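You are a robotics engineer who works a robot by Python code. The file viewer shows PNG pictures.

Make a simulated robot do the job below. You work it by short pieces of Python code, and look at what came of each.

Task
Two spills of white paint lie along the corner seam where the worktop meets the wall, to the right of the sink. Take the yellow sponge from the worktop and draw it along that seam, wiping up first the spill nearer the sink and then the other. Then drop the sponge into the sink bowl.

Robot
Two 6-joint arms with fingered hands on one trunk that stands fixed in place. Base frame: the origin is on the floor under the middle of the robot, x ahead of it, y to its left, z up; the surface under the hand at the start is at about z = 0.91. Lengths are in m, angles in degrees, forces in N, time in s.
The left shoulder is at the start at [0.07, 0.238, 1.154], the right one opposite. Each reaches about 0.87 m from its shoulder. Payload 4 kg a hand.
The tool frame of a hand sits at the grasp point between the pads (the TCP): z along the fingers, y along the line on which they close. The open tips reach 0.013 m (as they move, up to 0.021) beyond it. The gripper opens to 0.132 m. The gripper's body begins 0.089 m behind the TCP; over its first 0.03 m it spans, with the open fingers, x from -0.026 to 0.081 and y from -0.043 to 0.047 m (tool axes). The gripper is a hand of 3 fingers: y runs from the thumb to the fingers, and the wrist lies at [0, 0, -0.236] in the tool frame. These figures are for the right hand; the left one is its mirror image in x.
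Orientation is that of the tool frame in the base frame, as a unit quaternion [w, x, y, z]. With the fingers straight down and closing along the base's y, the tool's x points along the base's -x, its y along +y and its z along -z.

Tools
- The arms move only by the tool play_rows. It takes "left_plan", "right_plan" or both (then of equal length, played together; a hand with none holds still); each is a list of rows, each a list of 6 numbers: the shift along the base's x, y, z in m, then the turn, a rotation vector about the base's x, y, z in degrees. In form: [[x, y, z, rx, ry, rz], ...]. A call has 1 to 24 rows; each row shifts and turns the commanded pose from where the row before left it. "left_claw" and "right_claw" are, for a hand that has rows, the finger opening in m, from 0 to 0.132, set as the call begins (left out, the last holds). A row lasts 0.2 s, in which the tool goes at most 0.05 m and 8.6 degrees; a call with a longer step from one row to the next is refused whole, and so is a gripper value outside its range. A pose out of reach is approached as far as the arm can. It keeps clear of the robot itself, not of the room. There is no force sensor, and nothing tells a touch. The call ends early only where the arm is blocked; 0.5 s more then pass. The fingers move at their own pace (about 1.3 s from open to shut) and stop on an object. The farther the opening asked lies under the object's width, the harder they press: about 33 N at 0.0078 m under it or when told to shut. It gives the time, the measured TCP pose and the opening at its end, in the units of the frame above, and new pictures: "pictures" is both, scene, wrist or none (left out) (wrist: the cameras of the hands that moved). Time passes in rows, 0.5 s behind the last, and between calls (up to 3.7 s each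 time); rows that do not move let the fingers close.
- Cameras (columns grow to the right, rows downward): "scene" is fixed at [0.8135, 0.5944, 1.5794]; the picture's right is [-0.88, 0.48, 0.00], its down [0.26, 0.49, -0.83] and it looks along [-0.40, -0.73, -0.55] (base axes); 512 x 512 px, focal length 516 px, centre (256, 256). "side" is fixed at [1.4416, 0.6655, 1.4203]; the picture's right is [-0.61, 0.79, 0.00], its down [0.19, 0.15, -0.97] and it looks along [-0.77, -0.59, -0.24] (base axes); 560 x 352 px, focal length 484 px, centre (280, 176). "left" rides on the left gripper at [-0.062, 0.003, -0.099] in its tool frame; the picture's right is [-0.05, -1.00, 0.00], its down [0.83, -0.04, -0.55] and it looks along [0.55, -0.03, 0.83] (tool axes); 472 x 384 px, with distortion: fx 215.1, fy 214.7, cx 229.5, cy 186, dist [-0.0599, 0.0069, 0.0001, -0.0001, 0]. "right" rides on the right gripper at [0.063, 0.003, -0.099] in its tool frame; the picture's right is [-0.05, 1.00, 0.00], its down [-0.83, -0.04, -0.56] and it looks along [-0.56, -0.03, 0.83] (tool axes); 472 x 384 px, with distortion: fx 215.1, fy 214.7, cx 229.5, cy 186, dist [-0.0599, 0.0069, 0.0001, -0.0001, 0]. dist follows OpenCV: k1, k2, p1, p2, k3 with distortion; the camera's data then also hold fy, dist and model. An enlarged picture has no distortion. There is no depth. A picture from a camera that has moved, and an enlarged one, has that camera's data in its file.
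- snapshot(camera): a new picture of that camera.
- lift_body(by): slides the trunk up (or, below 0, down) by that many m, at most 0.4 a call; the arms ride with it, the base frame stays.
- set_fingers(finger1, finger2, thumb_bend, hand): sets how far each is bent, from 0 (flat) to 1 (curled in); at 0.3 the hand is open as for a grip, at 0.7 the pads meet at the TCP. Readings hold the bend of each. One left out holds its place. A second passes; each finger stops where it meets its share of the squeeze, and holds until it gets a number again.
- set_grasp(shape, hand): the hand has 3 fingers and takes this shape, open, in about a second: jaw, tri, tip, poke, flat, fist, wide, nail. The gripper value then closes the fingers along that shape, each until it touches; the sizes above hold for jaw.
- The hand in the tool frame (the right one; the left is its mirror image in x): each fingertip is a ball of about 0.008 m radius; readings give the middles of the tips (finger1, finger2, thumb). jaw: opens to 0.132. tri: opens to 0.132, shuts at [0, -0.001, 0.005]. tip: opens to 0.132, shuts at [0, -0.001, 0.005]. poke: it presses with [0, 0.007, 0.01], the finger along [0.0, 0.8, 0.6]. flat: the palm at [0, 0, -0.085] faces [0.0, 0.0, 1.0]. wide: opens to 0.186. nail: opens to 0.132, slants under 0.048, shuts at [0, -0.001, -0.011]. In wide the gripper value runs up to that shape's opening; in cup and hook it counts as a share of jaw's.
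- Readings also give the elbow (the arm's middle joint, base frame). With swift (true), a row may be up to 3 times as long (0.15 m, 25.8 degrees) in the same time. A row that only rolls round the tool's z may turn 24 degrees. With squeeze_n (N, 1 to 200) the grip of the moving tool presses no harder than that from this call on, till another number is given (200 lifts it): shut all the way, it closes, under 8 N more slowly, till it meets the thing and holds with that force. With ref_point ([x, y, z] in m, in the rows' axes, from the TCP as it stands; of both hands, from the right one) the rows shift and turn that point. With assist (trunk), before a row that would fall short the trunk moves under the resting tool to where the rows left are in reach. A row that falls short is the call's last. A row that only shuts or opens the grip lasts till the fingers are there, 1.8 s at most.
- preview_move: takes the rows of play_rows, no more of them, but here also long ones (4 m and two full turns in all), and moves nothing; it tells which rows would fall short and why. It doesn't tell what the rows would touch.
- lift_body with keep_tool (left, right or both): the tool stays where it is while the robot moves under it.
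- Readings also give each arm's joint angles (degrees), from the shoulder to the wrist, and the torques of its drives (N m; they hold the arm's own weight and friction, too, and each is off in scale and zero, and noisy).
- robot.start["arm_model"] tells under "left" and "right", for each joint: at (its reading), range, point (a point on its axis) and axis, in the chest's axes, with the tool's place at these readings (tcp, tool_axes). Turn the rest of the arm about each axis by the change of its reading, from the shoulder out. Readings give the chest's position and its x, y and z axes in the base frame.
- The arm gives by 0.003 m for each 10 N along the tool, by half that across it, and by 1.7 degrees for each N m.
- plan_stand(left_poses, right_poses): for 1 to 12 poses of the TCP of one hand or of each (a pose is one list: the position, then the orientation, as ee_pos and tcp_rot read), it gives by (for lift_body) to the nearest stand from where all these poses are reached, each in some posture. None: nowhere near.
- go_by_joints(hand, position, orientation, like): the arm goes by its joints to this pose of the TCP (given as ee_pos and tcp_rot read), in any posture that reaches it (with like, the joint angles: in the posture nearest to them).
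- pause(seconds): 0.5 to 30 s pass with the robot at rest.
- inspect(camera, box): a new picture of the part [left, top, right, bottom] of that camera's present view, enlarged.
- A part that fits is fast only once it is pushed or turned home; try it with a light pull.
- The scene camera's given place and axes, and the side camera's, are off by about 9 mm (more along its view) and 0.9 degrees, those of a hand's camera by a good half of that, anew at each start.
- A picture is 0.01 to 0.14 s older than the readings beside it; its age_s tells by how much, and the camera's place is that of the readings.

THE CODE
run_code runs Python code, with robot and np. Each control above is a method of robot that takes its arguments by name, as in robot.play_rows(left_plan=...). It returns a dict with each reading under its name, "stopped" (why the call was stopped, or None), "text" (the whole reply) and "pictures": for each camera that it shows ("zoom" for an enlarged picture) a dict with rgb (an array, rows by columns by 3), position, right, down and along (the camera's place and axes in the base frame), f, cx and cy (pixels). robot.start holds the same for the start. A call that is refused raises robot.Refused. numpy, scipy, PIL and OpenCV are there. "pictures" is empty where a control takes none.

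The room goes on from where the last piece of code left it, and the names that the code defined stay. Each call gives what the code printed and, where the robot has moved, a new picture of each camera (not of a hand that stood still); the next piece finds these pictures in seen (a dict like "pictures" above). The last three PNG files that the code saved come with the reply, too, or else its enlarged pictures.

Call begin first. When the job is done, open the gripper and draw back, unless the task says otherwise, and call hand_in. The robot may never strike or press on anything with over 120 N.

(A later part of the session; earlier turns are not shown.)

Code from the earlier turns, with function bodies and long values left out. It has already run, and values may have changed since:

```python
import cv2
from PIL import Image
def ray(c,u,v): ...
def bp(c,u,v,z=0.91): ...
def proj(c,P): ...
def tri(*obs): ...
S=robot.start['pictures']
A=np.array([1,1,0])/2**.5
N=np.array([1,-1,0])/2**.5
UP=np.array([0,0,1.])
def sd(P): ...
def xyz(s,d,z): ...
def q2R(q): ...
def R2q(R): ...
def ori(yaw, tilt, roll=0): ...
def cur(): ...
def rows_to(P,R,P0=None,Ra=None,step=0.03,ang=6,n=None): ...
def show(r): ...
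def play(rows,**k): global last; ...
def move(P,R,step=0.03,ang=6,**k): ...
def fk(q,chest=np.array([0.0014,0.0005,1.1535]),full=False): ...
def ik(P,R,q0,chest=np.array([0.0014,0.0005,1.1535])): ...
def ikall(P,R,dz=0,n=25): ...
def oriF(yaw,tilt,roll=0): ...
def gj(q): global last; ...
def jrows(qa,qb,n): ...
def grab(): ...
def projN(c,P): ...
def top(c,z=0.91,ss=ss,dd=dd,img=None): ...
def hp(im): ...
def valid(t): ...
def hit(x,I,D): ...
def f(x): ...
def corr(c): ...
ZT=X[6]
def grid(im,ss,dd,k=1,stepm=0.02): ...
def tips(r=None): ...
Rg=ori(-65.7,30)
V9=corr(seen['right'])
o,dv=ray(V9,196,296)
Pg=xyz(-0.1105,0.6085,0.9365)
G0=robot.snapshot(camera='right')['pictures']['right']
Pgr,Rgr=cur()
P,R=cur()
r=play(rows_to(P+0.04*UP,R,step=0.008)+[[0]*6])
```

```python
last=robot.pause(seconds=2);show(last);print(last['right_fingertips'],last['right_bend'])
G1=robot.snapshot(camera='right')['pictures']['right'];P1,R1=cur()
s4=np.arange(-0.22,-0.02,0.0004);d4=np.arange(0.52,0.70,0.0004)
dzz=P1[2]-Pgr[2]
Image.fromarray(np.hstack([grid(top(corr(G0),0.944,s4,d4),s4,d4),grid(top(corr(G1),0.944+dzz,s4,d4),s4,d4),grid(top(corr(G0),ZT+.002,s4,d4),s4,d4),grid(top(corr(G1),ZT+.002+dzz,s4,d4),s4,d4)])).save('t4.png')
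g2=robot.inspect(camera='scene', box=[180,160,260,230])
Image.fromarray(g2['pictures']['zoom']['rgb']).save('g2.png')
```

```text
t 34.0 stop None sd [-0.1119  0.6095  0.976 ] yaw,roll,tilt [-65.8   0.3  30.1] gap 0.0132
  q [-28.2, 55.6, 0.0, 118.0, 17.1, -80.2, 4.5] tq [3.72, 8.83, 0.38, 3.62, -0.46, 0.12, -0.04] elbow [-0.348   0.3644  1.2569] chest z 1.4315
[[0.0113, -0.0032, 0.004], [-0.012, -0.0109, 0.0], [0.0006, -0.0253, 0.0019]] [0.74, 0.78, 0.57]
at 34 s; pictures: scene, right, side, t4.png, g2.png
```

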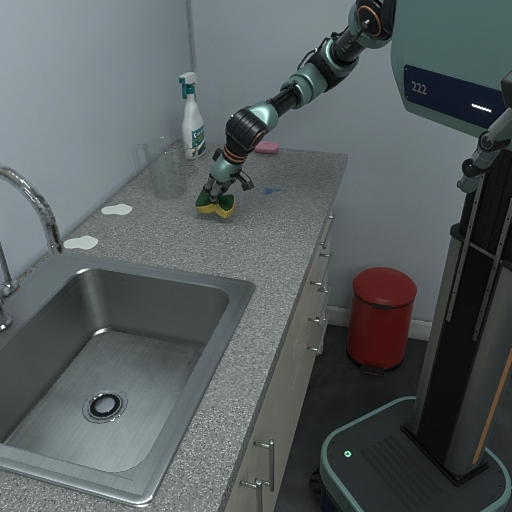

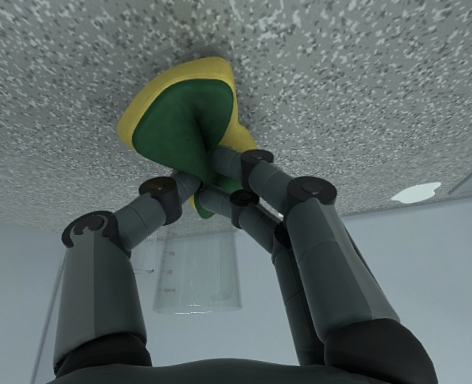

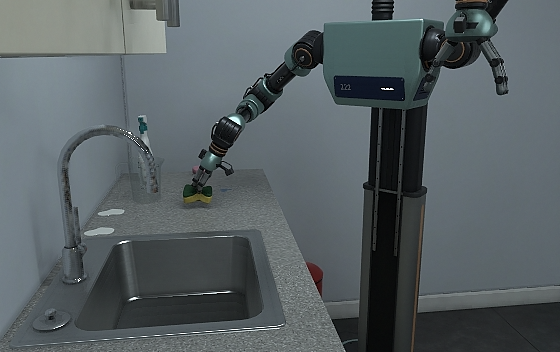

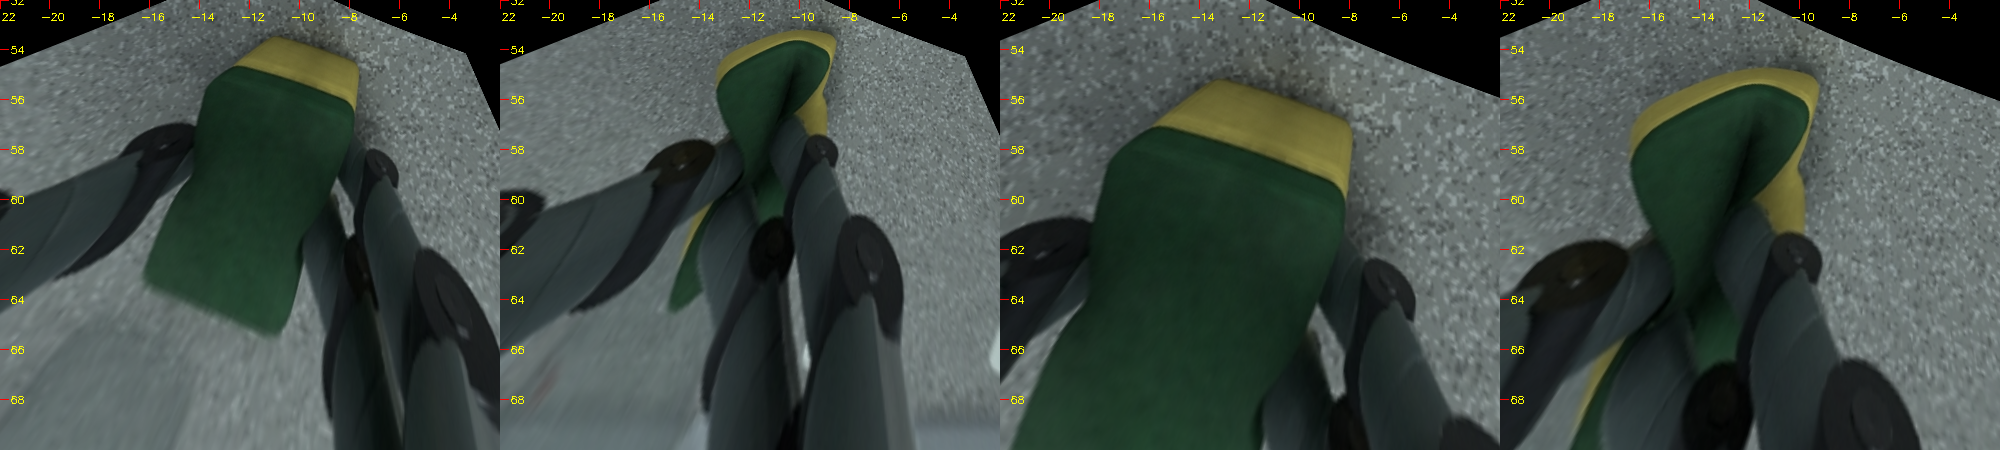

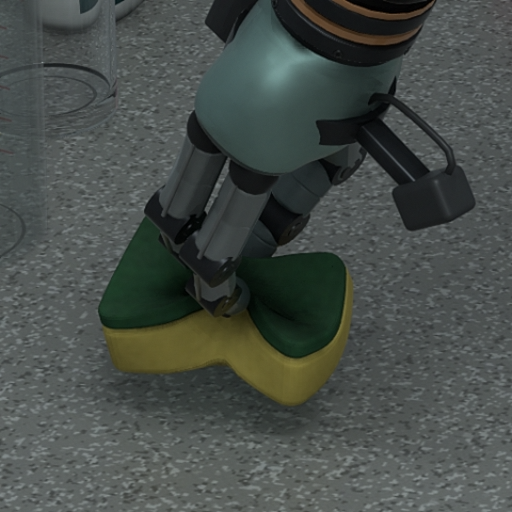

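```python
P,R=cur()
r=play(rows_to(P-0.028*UP,R,step=0.007)+[[0]*6])
g1=robot.inspect(camera='side', box=[165,165,235,220])
for c in (0.03,0.045):
    r=play([[0]*6]*3,right_claw=c);print(r['right_fingertips'])
g1=robot.inspect(camera='side', box=[165,165,235,220])
for c in (0.06,0.075,0.095):
    r=play([[0]*6]*3,right_claw=c);print(r['right_fingertips'])
g1=robot.inspect(camera='side', box=[165,165,235,220])
```

```text
t 35.4 stop None sd [-0.1105  0.6095  0.9504] yaw,roll,tilt [-65.7   0.1  30.1] gap 0.0133
  q [-25.9, 47.9, 0.0, 113.7, 11.9, -78.7, -1.2] tq [2.88, 6.38, 0.3, 3.05, 0.09, 0.24, -0.03] elbow [-0.3349  0.3381  1.2269] chest z 1.4322
t 37.5 stop None sd [-0.1101  0.6097  0.9483] yaw,roll,tilt [-65.7   0.2  30.1] gap 0.0252
  q [-26.1, 48.0, 0.0, 113.7, 12.0, -78.4, -0.9] tq [3.43, 7.41, 0.31, 3.25, -0.29, 0.08, -0.08] elbow [-0.3328  0.3384  1.2269] chest z 1.4321
[[0.0122, 0.025, 0.0058], [-0.0123, 0.0142, 0.0037], [0.0002, -0.0235, 0.004]]
t 39.6 stop None sd [-0.1104  0.6097  0.9479] yaw,roll,tilt [-65.7   0.2  30.1] gap 0.0356
  q [-26.2, 48.0, 0.0, 113.7, 12.0, -78.4, -0.9] tq [3.33, 7.88, 0.29, 3.44, -0.29, 0.22, -0.03] elbow [-0.3328  0.3384  1.2269] chest z 1.4321
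[[0.0117, 0.0289, 0.005], [-0.0121, 0.0206, 0.0035], [0.0006, -0.0272, 0.004]]
t 41.0 stop None sd [-0.1117  0.6097  0.9482] yaw,roll,tilt [-65.8   0.3  30.1] gap 0.0604
  q [-26.1, 47.8, 0.0, 113.6, 11.9, -78.4, -1.0] tq [3.8, 8.06, 0.42, 4.26, -0.45, 0.18, -0.03] elbow [-0.3333  0.3383  1.2257] chest z 1.4312
[[0.0121, 0.0379, 0.0052], [-0.0123, 0.0379, 0.0051], [-0.0004, -0.04, 0.0036]]
t 42.2 stop None sd [-0.1117  0.6097  0.9482] yaw,roll,tilt [-65.8   0.3  30.1] gap 0.0739
  q [-26.1, 47.9, 0.0, 113.6, 11.8, -78.4, -1.0] tq [3.44, 8.48, 0.5, 3.99, -0.42, 0.18, -0.03] elbow [-0.3333  0.3383  1.2257] chest z 1.4313
[[0.0125, 0.0453, 0.0051], [-0.0122, 0.0457, 0.0053], [-0.0006, -0.0455, 0.0043]]
t 43.8 stop None sd [-0.1117  0.6097  0.9482] yaw,roll,tilt [-65.8   0.3  30.1] gap 0.091
  q [-26.1, 47.9, 0.0, 113.6, 11.8, -78.4, -1.0] tq [3.38, 8.18, 0.22, 3.94, -0.47, 0.18, -0.03] elbow [-0.3333  0.3383  1.2257] chest z 1.4313
[[0.0111, 0.0557, 0.0057], [-0.0121, 0.0552, 0.0047], [0.0001, -0.0554, 0.0038]]
at 44 s; pictures: scene, right, side, 071_zoom.png, 074_zoom.png, 078_zoom.png
```

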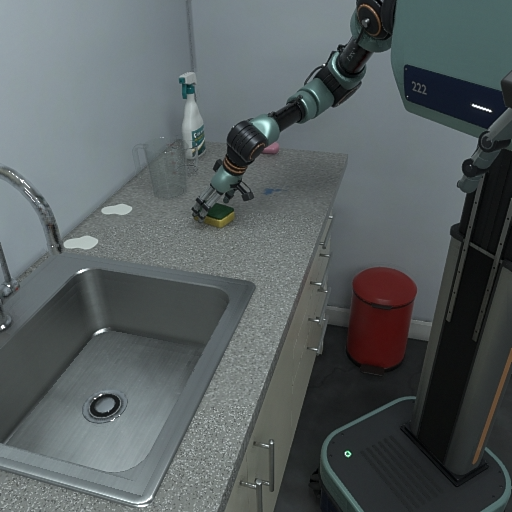

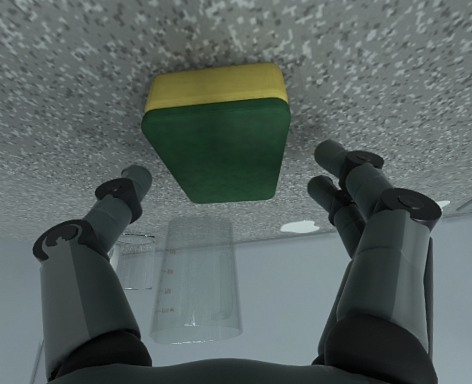

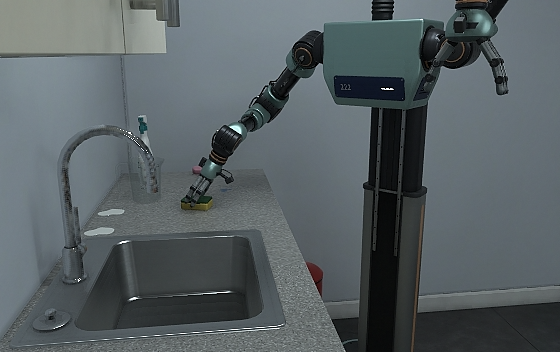

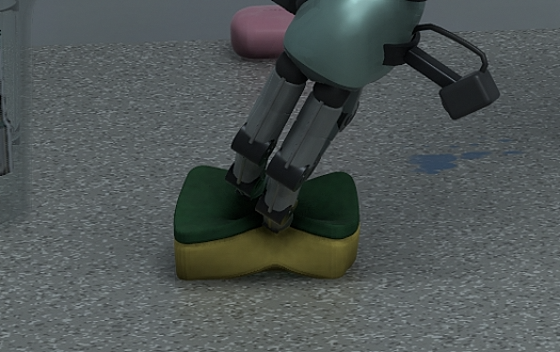

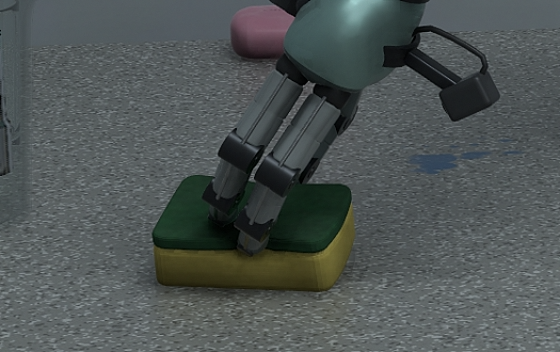

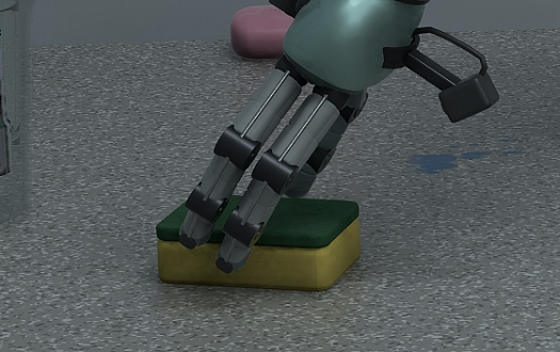

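```python
G2=corr(seen['right'])
def sponge_fit(c,z,s0,d0):
    s4=np.arange(s0-.1,s0+.1,0.0004);d4=np.arange(d0-.09,d0+.09,0.0004)
    t=top(c,z,s4,d4);ti=t.astype(int)
    g=((ti[...,1]-ti[...,0]>14)&(ti[...,1]-ti[...,2]>7)).astype(np.uint8);g=cv2.morphologyEx(g,cv2.MORPH_OPEN,np.ones((5,5)))
    cn=max(cv2.findContours(g,cv2.RETR_EXTERNAL,cv2.CHAIN_APPROX_NONE)[0],key=len);(cx,cy),(w_,h_),an=cv2.minAreaRect(cn)
    print(z,round(s4[0]+cx*.0004,4),round(d4[0]+cy*.0004,4),round(w_*.0004,4),round(h_*.0004,4),round(an,1));return grid(t,s4,d4)
Image.fromarray(np.hstack([sponge_fit(G2,z,-0.11,0.61) for z in (0.940,0.943)]+[sponge_fit(V9,0.943,-0.11,0.61)])).save('t4.png')
```

```text
0.94 -0.1185 0.6083 0.0664 0.1038 17.4
0.943 -0.1164 0.6035 0.0634 0.099 17.5
0.943 -0.1119 0.6075 0.0647 0.0985 20.7
at 44 s; pictures: t4.png
```

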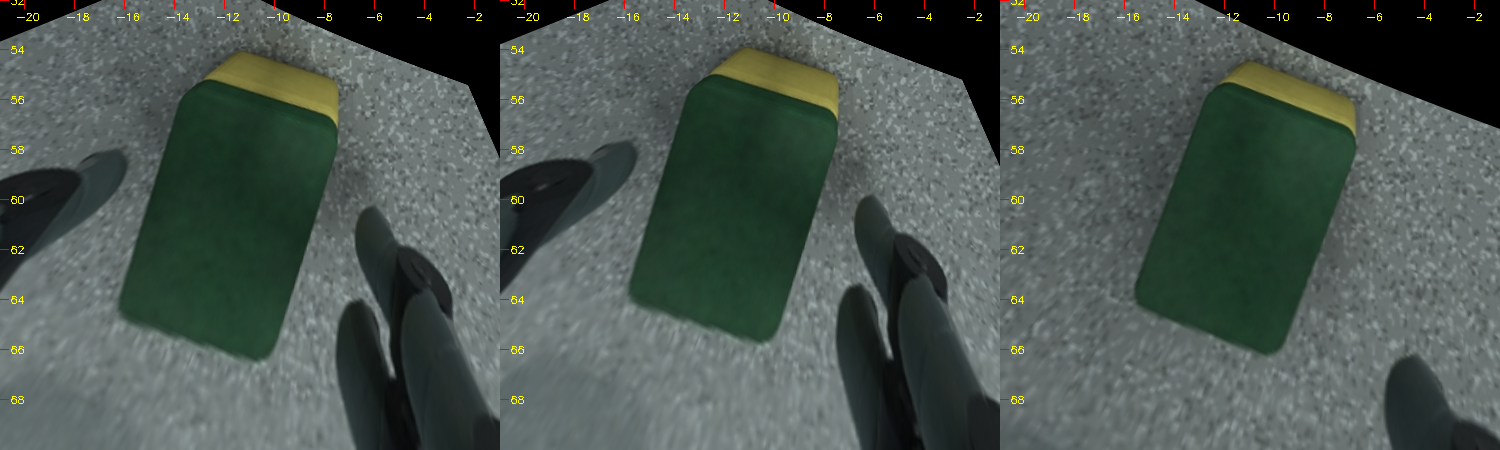

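```python
Rg=ori(-62.5,30);Pg=xyz(-0.1165,0.606,0.935)
r=play(rows_to(Pg+0.008*UP,Rg,step=0.005,ang=2)+[[0]*6])
r=play(rows_to(Pg,Rg,step=0.004)+[[0]*6]*2);print(tips())
r=play([[0]*6]*3,right_claw=0.066);print(r['right_fingertips'])
r=play([[0]*6]*5,right_claw=0.046);print(r['right_fingertips'])
last=robot.pause(seconds=2);show(last);print(last['right_fingertips'],last['right_bend']);print(tips())
g1=robot.inspect(camera='side', box=[165,165,235,220])
G0=robot.snapshot(camera='right')['pictures']['right'];Pgr,Rgr=cur()
```

```text
t 44.8 stop None sd [-0.116   0.6064  0.9431] yaw,roll,tilt [-62.5  -0.3  29.7] gap 0.0914
  q [-28.6, 49.7, 0.0, 113.8, 12.7, -75.3, -1.9] tq [3.66, 8.8, 0.35, 3.37, -0.38, 0.2, -0.06] elbow [-0.3411  0.3376  1.2351] chest z 1.4312
t 45.9 stop None sd [-0.1172  0.6063  0.9342] yaw,roll,tilt [-62.5  -0.   30.1] gap 0.0914
  q [-28.5, 47.6, 0.0, 112.7, 10.7, -74.2, -2.8] tq [2.58, 8.48, 0.48, 4.09, -0.38, 0.19, 0.02] elbow [-0.3402  0.3303  1.2264] chest z 1.4313
[[-0.0621  0.6166  0.9237]
 [-0.0685  0.6351  0.9362]
 [-0.1706  0.5913  0.9309]]
t 47.4 stop None sd [-0.1172  0.6063  0.9343] yaw,roll,tilt [-62.7  -0.   30. ] gap 0.0653
  q [-28.5, 47.7, 0.0, 112.7, 10.8, -74.2, -2.8] tq [3.15, 8.05, 0.43, 4.04, -0.44, 0.21, -0.02] elbow [-0.3417  0.3308  1.2263] chest z 1.4313
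[[0.0126, 0.0396, 0.0044], [-0.0121, 0.04, 0.0048], [0.0012, -0.0419, 0.0039]]
t 49.1 stop None sd [-0.1161  0.6049  0.935 ] yaw,roll,tilt [-62.5  -0.   30.1] gap 0.0354
  q [-28.5, 47.7, 0.0, 112.7, 10.8, -74.2, -2.7] tq [2.69, 8.52, 0.37, 3.73, -0.45, 0.12, -0.04] elbow [-0.3421  0.3295  1.2282] chest z 1.4313
[[0.012, 0.0243, 0.0053], [-0.0114, 0.0245, 0.0045], [-0.0006, -0.0247, 0.003]]
t 51.3 stop None sd [-0.1163  0.6051  0.9348] yaw,roll,tilt [-62.7  -0.   30. ] gap 0.0409
  q [-28.5, 47.7, 0.0, 112.7, 10.8, -74.2, -2.8] tq [2.85, 8.23, 0.37, 3.76, -0.42, 0.19, -0.01] elbow [-0.3418  0.3319  1.2278] chest z 1.4313
[[0.0117, 0.029, 0.0062], [-0.0124, 0.0297, 0.0064], [-0.0005, -0.0305, 0.0032]] [0.57, 0.57, 0.57]
[[-0.0866  0.6072  0.9236]
 [-0.0922  0.6274  0.9354]
 [-0.146   0.5978  0.9323]]
at 51 s; pictures: scene, right, side, 085_zoom.png
```

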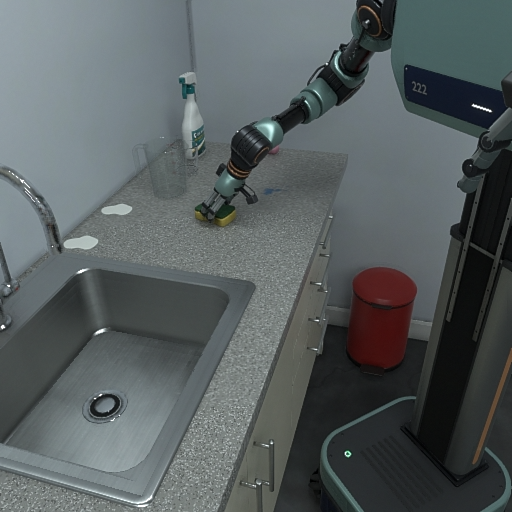

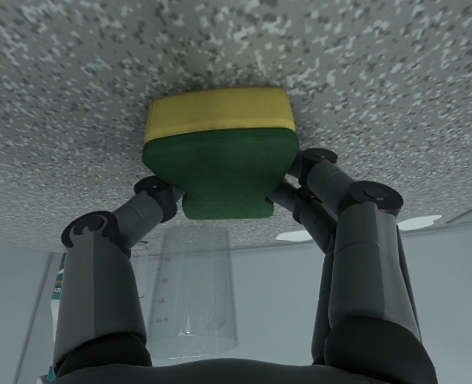

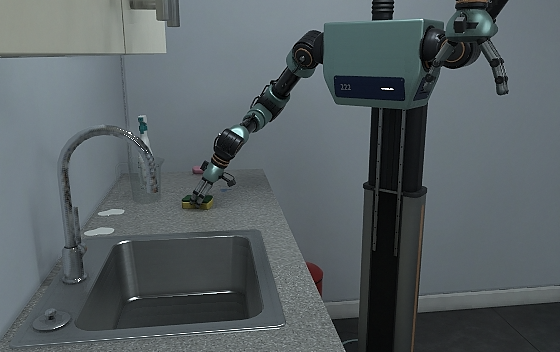

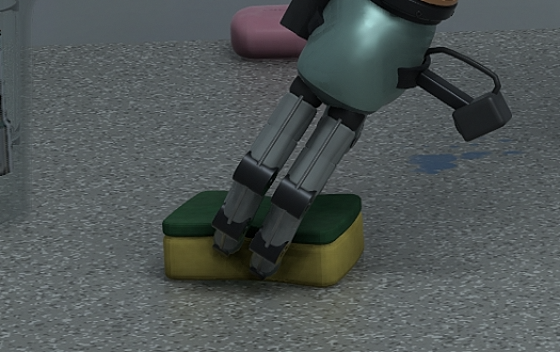

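```python
P,R=cur()
r=play(rows_to(P+0.035*UP,R,step=0.008)+[[0]*6]);print(r['right_fingertips'])
last=robot.pause(seconds=2);show(last);print(last['right_fingertips'],last['right_bend'])
g1=robot.inspect(camera='side', box=[165,155,235,210])
g2=robot.inspect(camera='scene', box=[180,160,260,230])
G1=robot.snapshot(camera='right')['pictures']['right'];P1,R1=cur()
Image.fromarray(np.hstack([sponge_fit(corr(G0),0.942,-0.11,0.61),sponge_fit(corr(G1),0.942+P1[2]-Pgr[2],-0.11,0.61)])).save('t4.png')
Image.fromarray(g1['pictures']['zoom']['rgb']).save('g1.png');Image.fromarray(g2['pictures']['zoom']['rgb']).save('g2.png')
```

```text
t 52.7 stop None sd [-0.1184  0.6051  0.969 ] yaw,roll,tilt [-62.6  -0.1  30.2] gap 0.0409
  q [-31.6, 57.8, 0.0, 118.3, 16.9, -76.3, 4.8] tq [3.74, 8.37, 0.59, 3.58, -0.4, 0.05, -0.03] elbow [-0.3592  0.3647  1.2708] chest z 1.4312
[[0.0117, 0.029, 0.0062], [-0.0124, 0.0297, 0.0064], [-0.0005, -0.0305, 0.0032]]
t 54.7 stop None sd [-0.1183  0.6052  0.969 ] yaw,roll,tilt [-62.7  -0.1  30.2] gap 0.0409
  q [-31.5, 57.7, 0.0, 118.3, 16.9, -76.3, 4.7] tq [3.26, 8.92, 0.44, 3.55, -0.45, 0.11, 0.0] elbow [-0.3592  0.3647  1.2708] chest z 1.4312
[[0.0117, 0.029, 0.0062], [-0.0124, 0.0297, 0.0064], [-0.0005, -0.0305, 0.0032]] [0.57, 0.57, 0.57]
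0.942 -0.1236 0.6055 0.0665 0.1067 17.0
0.9762000000000001 -0.1223 0.6027 0.0653 0.1028 17.3
at 55 s; pictures: scene, right, side, t4.png, g1.png, g2.png
```

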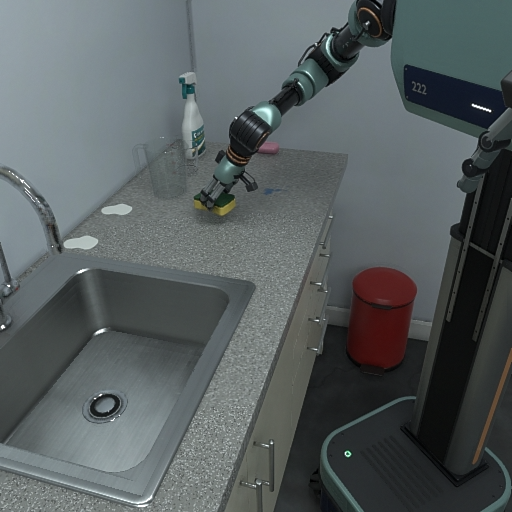

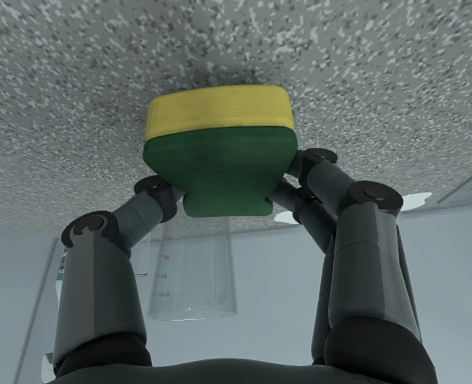

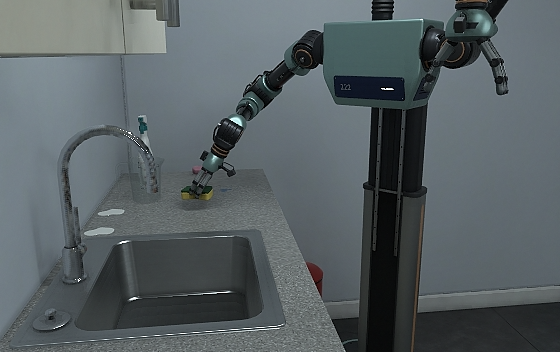

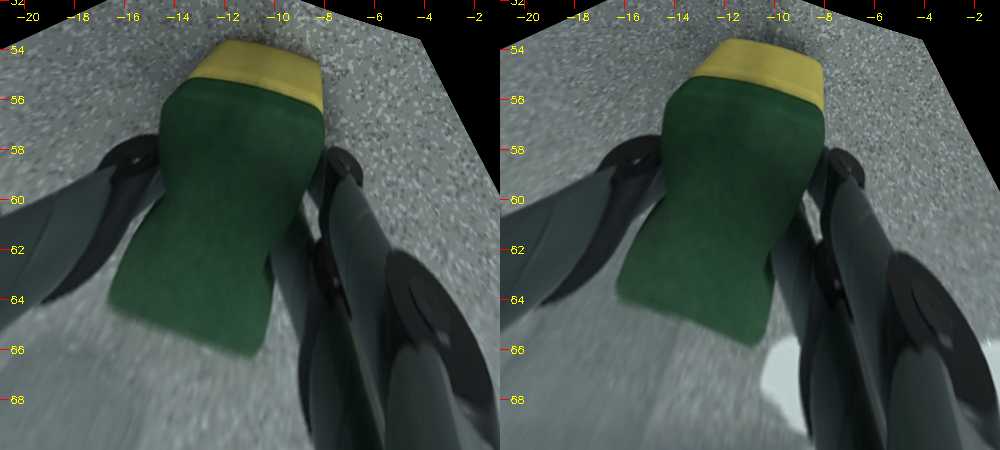

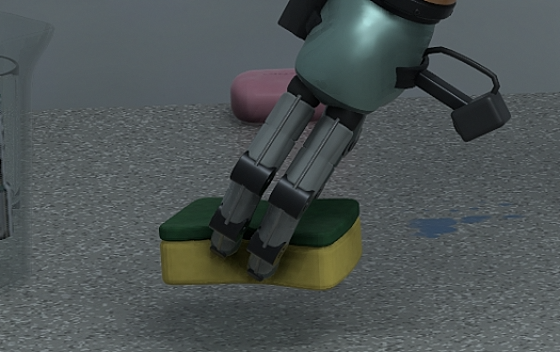

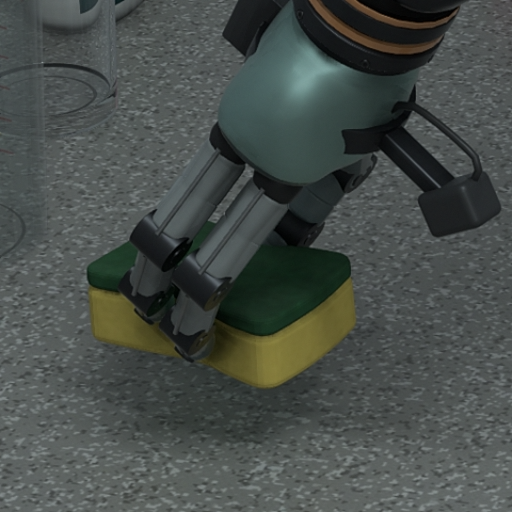

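```python
Rw=ori(-45,30)
r=move(xyz(0.05,0.72,0.975),Rw,step=0.02,ang=3)
print(ik(xyz(0.05,0.72,0.975),Rw,last['right_joint angles'],np.array([0.003,0,1.295])))
last=robot.lift_body(by=-0.135,keep_tool='right');show(last)
P,R=cur()
rows=rows_to(xyz(0.09,0.892,0.96),Rw,P,R)+rows_to(xyz(0.09,0.895,0.932),Rw,xyz(0.09,0.892,0.96),Rw)+rows_to(xyz(-0.12,0.895,0.932),Rw,xyz(0.09,0.895,0.932),Rw)
print(robot.preview_move(right_plan=rows)['text'])
ch=np.array(last['chest position'])
for s_ in (0.09,0,-0.12):
    q,e=ik(xyz(s_,0.895,0.932),Rw,[40,30,0,50,10,-65,-60],ch);print(np.round(q),e,sd(fk(q,ch,True)[2][3]))
```

```text
t 57.4 stop None sd [0.054  0.7208 0.9757] yaw,roll,tilt [-44.9   0.1  30.2] gap 0.0409
  q [8.9, 26.0, 0.0, 91.3, 4.7, -78.6, -44.2] tq [10.19, 6.89, 0.17, 5.94, -0.3, 0.57, 0.03] elbow [-0.1655  0.3695  1.1504] chest z 1.4313
(array([ 15.9293,  34.879 ,   0.    , 105.1998,  14.1663, -98.9395,
       -43.2127]), np.float64(5.899794448454627e-11))
t 60.0 stop None sd [0.0528 0.7196 0.9766] yaw,roll,tilt [-44.9   0.2  30.2] gap 0.0409
  q [16.0, 34.4, 0.0, 105.3, 13.6, -98.8, -43.3] tq [11.17, 6.66, 0.42, 4.31, -0.46, 0.58, -0.07] elbow [-0.1752  0.4159  1.0528] chest z 1.2989
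every row is in reach
right fingertips at the last pose, as now bent (base frame): [[0.563, -0.692, 0.919], [0.578, -0.707, 0.931], [0.527, -0.741, 0.927]]
[ 51.  25.   0.  41.   2. -68. -62.] 3.913061707605147e-07 [-0.0424  0.4887  1.1394]
[ 39.  36.   0.  55.  15. -71. -64.] 6.665204001326827e-08 [-0.1204  0.4842  1.1161]
[ 25.  52.   0.  60.  34. -67. -66.] 4.642466822380477e-07 [-0.2179  0.4753  1.1318]
at 60 s; pictures: scene, right, left, side
```

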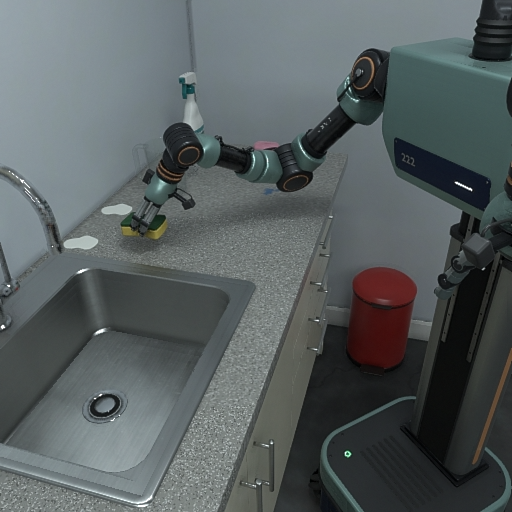

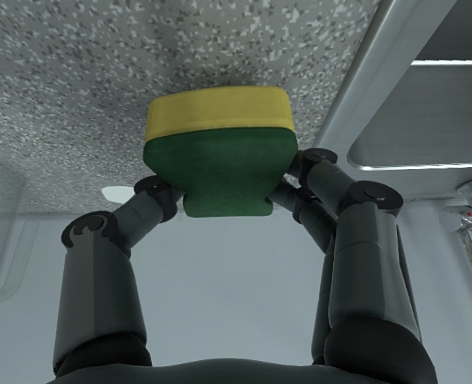

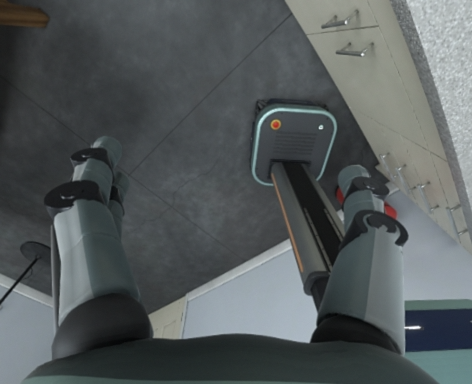

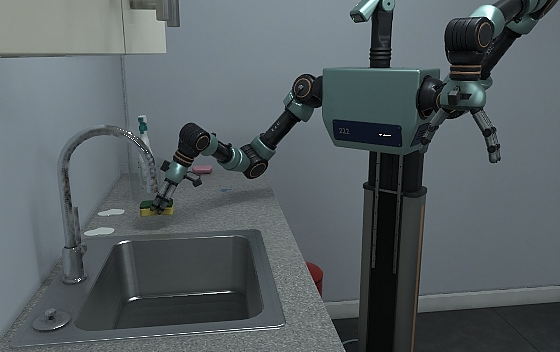

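```python
r=move(xyz(0.088,0.86,0.965),Rw,step=0.02,ang=3)
r=play(rows_to(xyz(0.09,0.882,0.95),Rw,step=0.007)+[[0]*6]);print(tips())
def look(s=None):
    P=cur()[0]
    u,v=proj(S['side'],P);robot.inspect(camera='side',box=[int(u-45),int(v-35),int(u+48),int(v+24)])
    u,v=proj(S['scene'],P);robot.inspect(camera='scene',box=[int(u-50),int(v-50),int(u+50),int(v+50)])
look()
```

```text
t 62.2 stop None sd [0.0865 0.8589 0.9629] yaw,roll,tilt [-45.    0.   29.7] gap 0.0409
  q [42.0, 27.1, 0.0, 62.3, 5.2, -81.0, -58.8] tq [16.49, 6.4, 0.39, 6.04, -0.24, 0.53, 0.04] elbow [-0.0699  0.4738  1.1071] chest z 1.2979
t 63.5 stop None sd [0.0922 0.8843 0.9486] yaw,roll,tilt [-45.    0.2  30.2] gap 0.0409
  q [47.6, 26.0, 0.0, 50.3, 3.2, -73.8, -60.7] tq [17.34, 5.89, 0.5, 6.42, -0.24, 0.51, 0.0] elbow [-0.0561  0.4824  1.1265] chest z 1.2979
[[0.1212 0.8773 0.9375]
 [0.1219 0.8982 0.9494]
 [0.0617 0.8863 0.946 ]]
at 64 s; pictures: scene, right, side, 100_zoom.png, 101_zoom.png
```

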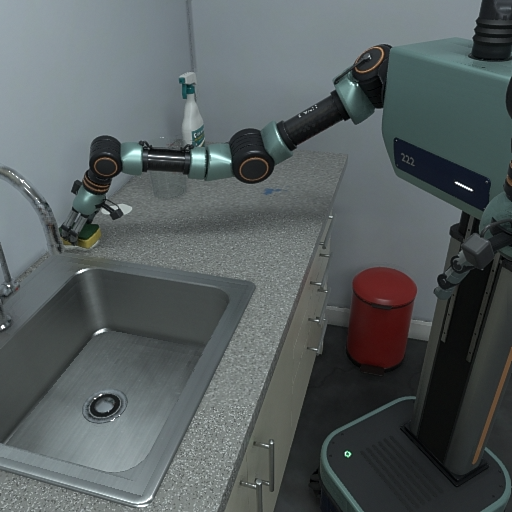

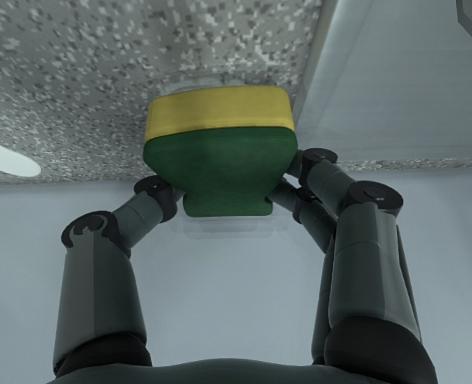

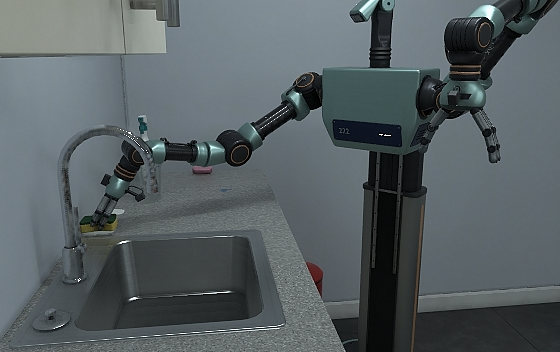

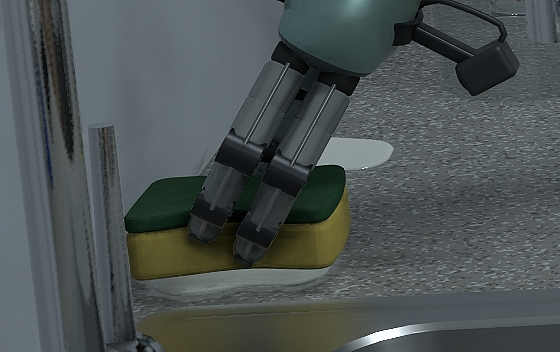

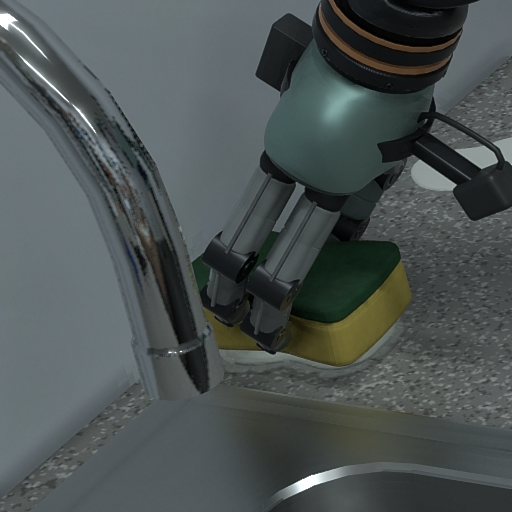

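```python
r=play(rows_to(xyz(0.091,0.891,0.941),Rw,step=0.004)+[[0]*6]);
r=play(rows_to(xyz(0.091,0.893,0.934),Rw,step=0.002)+[[0]*6]);print(tips())
look()
```

```text
t 65.0 stop None sd [0.0908 0.8898 0.9415] yaw,roll,tilt [-45.    0.2  30.2] gap 0.0409
  q [49.1, 25.9, 0.0, 46.4, 2.9, -71.2, -61.4] tq [17.77, 5.58, 0.38, 6.18, -0.2, 0.51, -0.04] elbow [-0.0461  0.4838  1.1277] chest z 1.2979
t 66.5 stop None sd [0.0904 0.8924 0.9359] yaw,roll,tilt [-44.9  -0.5  29.8] gap 0.0409
  q [50.7, 25.4, 0.0, 42.7, 1.9, -69.5, -61.8] tq [17.56, 5.44, 0.4, 6.3, -0.1, 0.5, 0.04] elbow [-0.043   0.4849  1.1416] chest z 1.2979
[[0.1193 0.8853 0.9245]
 [0.1202 0.9063 0.9363]
 [0.0599 0.8945 0.9336]]
at 67 s; pictures: scene, right, side, 105_zoom.png, 106_zoom.png
```

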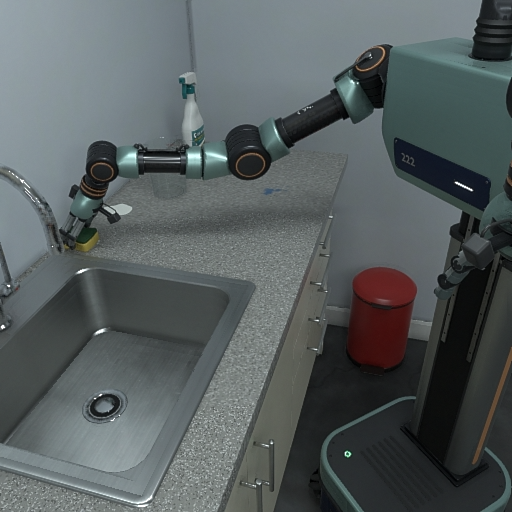

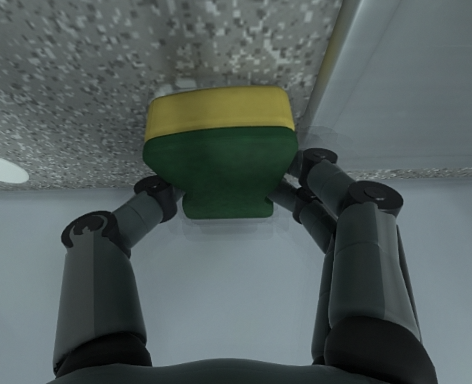

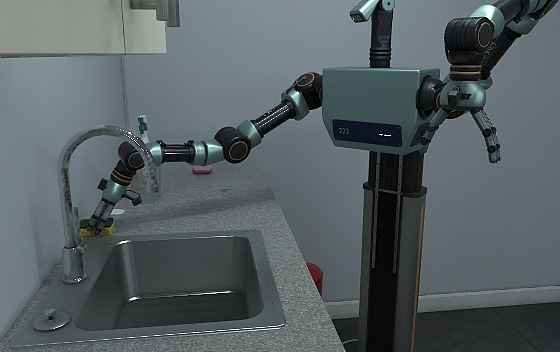

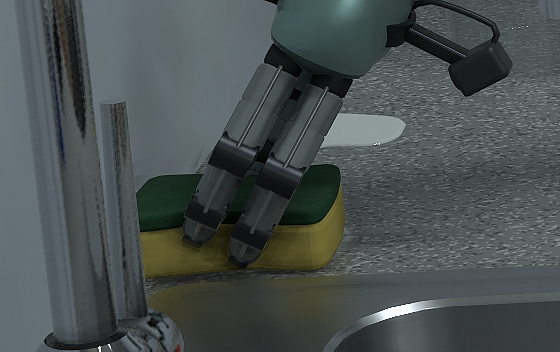

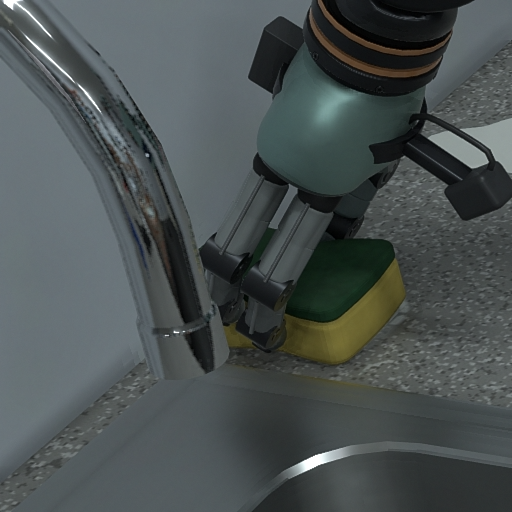

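```python
robot.inspect(camera='right',box=[110,40,330,200])
r=play([list(-0.001*UP)+[0,0,0]]*2+[[0]*6]);print(tips())
r=play([list(-0.006*A)+[0,0,0]]*17+[[0]*6]);print(tips())
look()
```

```text
t 68.9 stop None sd [0.0905 0.8936 0.9338] yaw,roll,tilt [-45.   -0.5  29.8] gap 0.041
  q [50.6, 25.4, 0.0, 42.4, 1.8, -69.1, -61.7] tq [16.66, 4.23, 0.27, 5.2, -0.15, 0.41, 0.0] elbow [-0.0433  0.4869  1.1371] chest z 1.2979
[[0.1194 0.8866 0.9224]
 [0.1202 0.9076 0.9342]
 [0.06   0.8957 0.9315]]
t 72.9 stop None sd [-0.0107  0.8928  0.9344] yaw,roll,tilt [-45.   -0.5  29.8] gap 0.041
  q [37.4, 37.7, 0.0, 56.7, 16.5, -72.4, -64.0] tq [14.45, 8.15, 0.19, 4.75, -0.33, 0.32, -0.06] elbow [-0.1317  0.4834  1.1149] chest z 1.2979
[[ 0.0182  0.8857  0.923 ]
 [ 0.0189  0.9067  0.9348]
 [-0.0413  0.8948  0.9321]]
at 73 s; pictures: scene, right, side, 108_zoom.png, 111_zoom.png, 112_zoom.png
```

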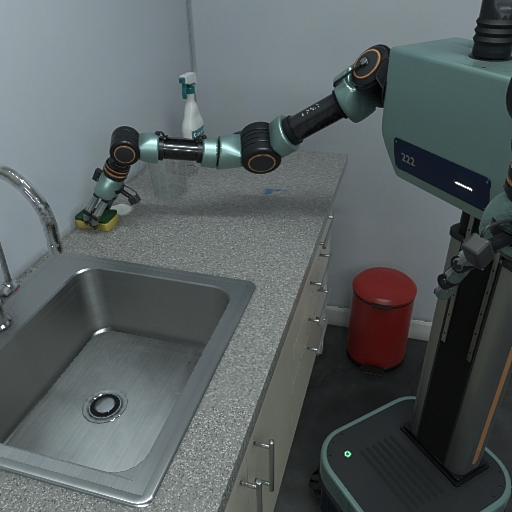

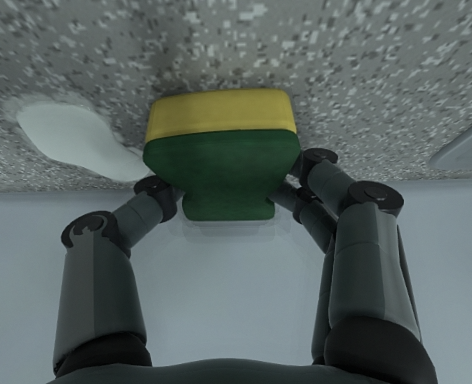

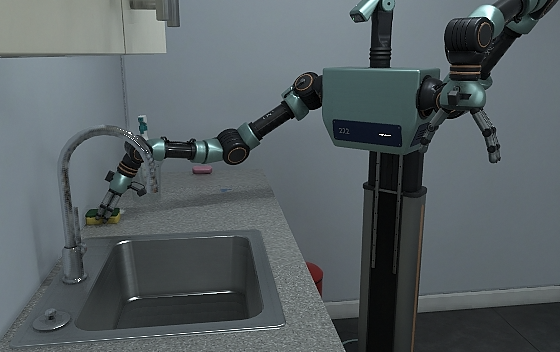

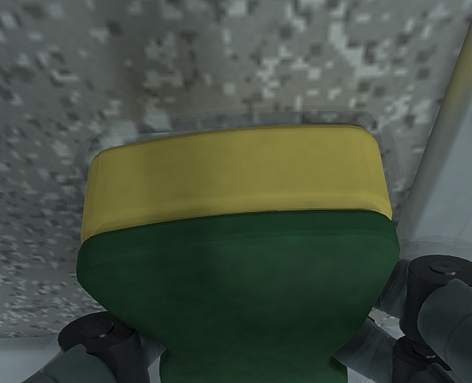

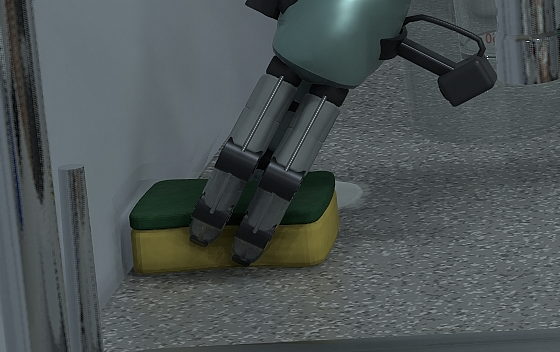

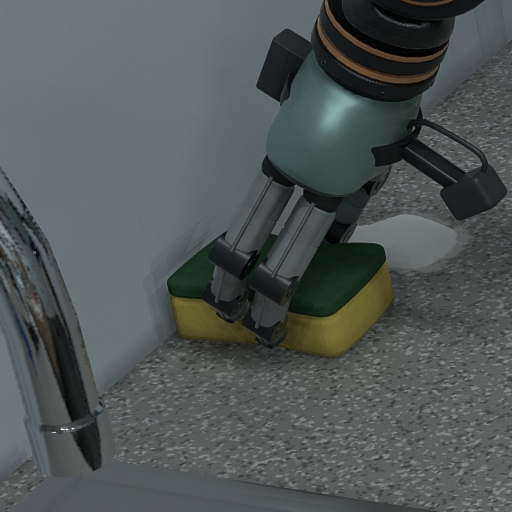

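```python
robot.inspect(camera='scene',box=[50,215,115,270])
robot.inspect(camera='side',box=[75,210,135,248])
robot.inspect(camera='right',box=[290,60,472,210])
```

```text
at 73 s; pictures: 114_zoom.png, 115_zoom.png, 116_zoom.png
```

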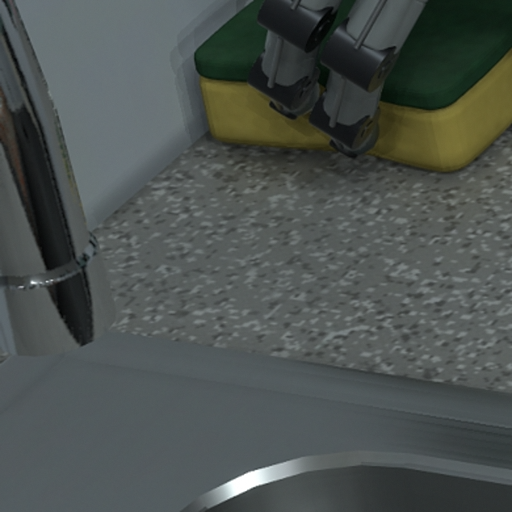

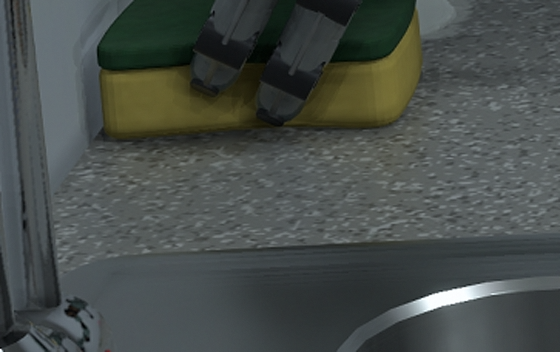

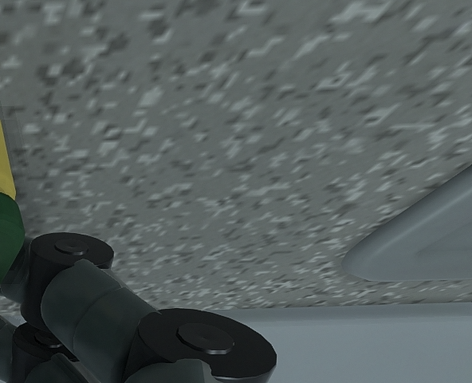

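```python
r=play([list(-0.006*A)+[0,0,0]]*12+[[0]*6]);print(tips())
look()
robot.inspect(camera='right',box=[0,60,240,384])
```

```text
t 76.0 stop None sd [-0.0821  0.8909  0.9341] yaw,roll,tilt [-45.   -0.4  29.9] gap 0.041
  q [28.5, 47.3, 0.0, 61.2, 28.0, -70.4, -64.6] tq [11.92, 10.66, 0.26, 3.83, -0.32, 0.27, -0.03] elbow [-0.1919  0.4762  1.1201] chest z 1.2976
[[-0.0532  0.8838  0.9227]
 [-0.0524  0.9048  0.9345]
 [-0.1126  0.8929  0.9318]]
at 77 s; pictures: scene, right, side, 118_zoom.png, 119_zoom.png, 120_zoom.png
```

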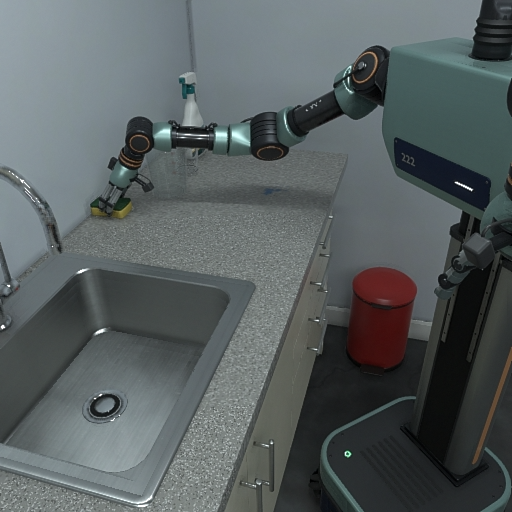

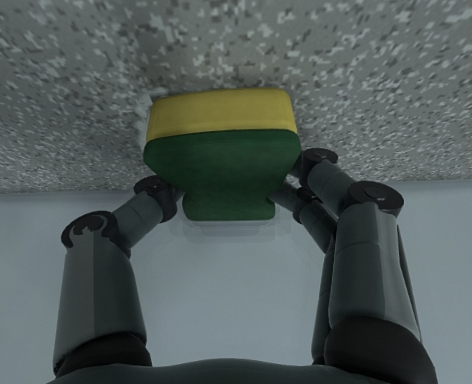

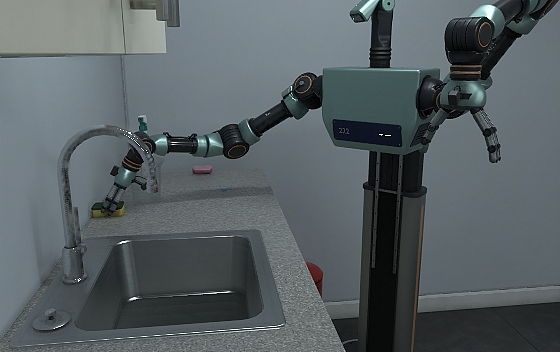

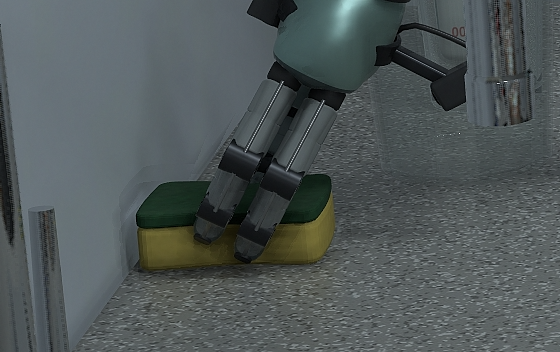

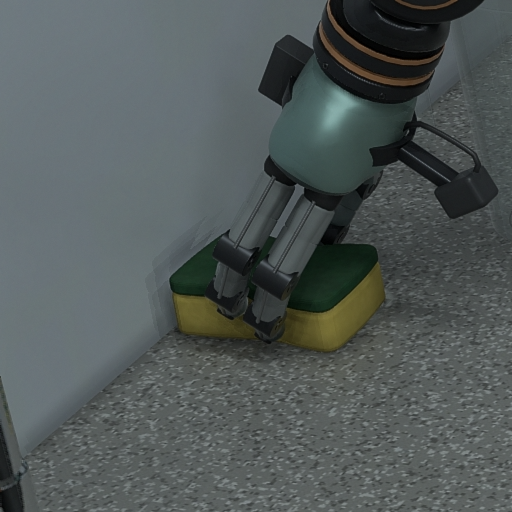

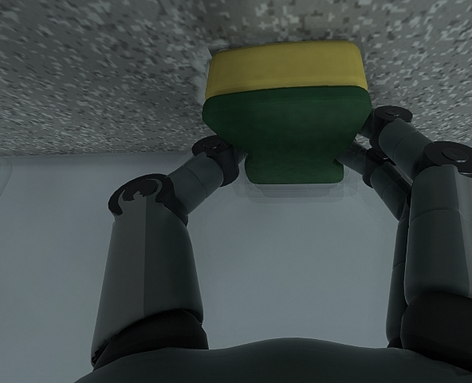

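```python
r=play([list(-0.004*A+0.0002*N)+[0,0,0]]*9+[[0]*6]);print(tips())
robot.inspect(camera='scene',box=[80,110,220,250])
robot.inspect(camera='right',box=[0,60,240,384])
if not r['stopped']:
    r=play([list(0.006*A)+[0,0,0]]*18+[[0]*6]);print(tips())
    robot.inspect(camera='right',box=[0,60,180,220])
```

```text
t 79.0 stop None sd [-0.1196  0.8946  0.9336] yaw,roll,tilt [-45.   -0.4  29.9] gap 0.041
  q [25.2, 51.8, 0.0, 60.4, 33.7, -67.9, -66.3] tq [10.5, 12.44, 0.22, 3.83, -0.25, 0.39, -0.02] elbow [-0.217   0.4754  1.1307] chest z 1.2976
[[-0.0907  0.8876  0.9222]
 [-0.0899  0.9086  0.934 ]
 [-0.1502  0.8967  0.9313]]
t 83.7 stop None sd [-0.0129  0.8949  0.9351] yaw,roll,tilt [-45.   -0.5  29.8] gap 0.0413
  q [37.6, 37.8, 0.0, 56.1, 16.4, -72.1, -64.3] tq [14.31, 7.49, 0.35, 4.84, 0.0, 0.5, 0.03] elbow [-0.1322  0.4796  1.1159] chest z 1.2976
[[ 0.016   0.8879  0.9237]
 [ 0.0168  0.9089  0.9355]
 [-0.0434  0.8969  0.9328]]
at 84 s; pictures: scene, right, side, 123_zoom.png, 124_zoom.png, 126_zoom.png
```

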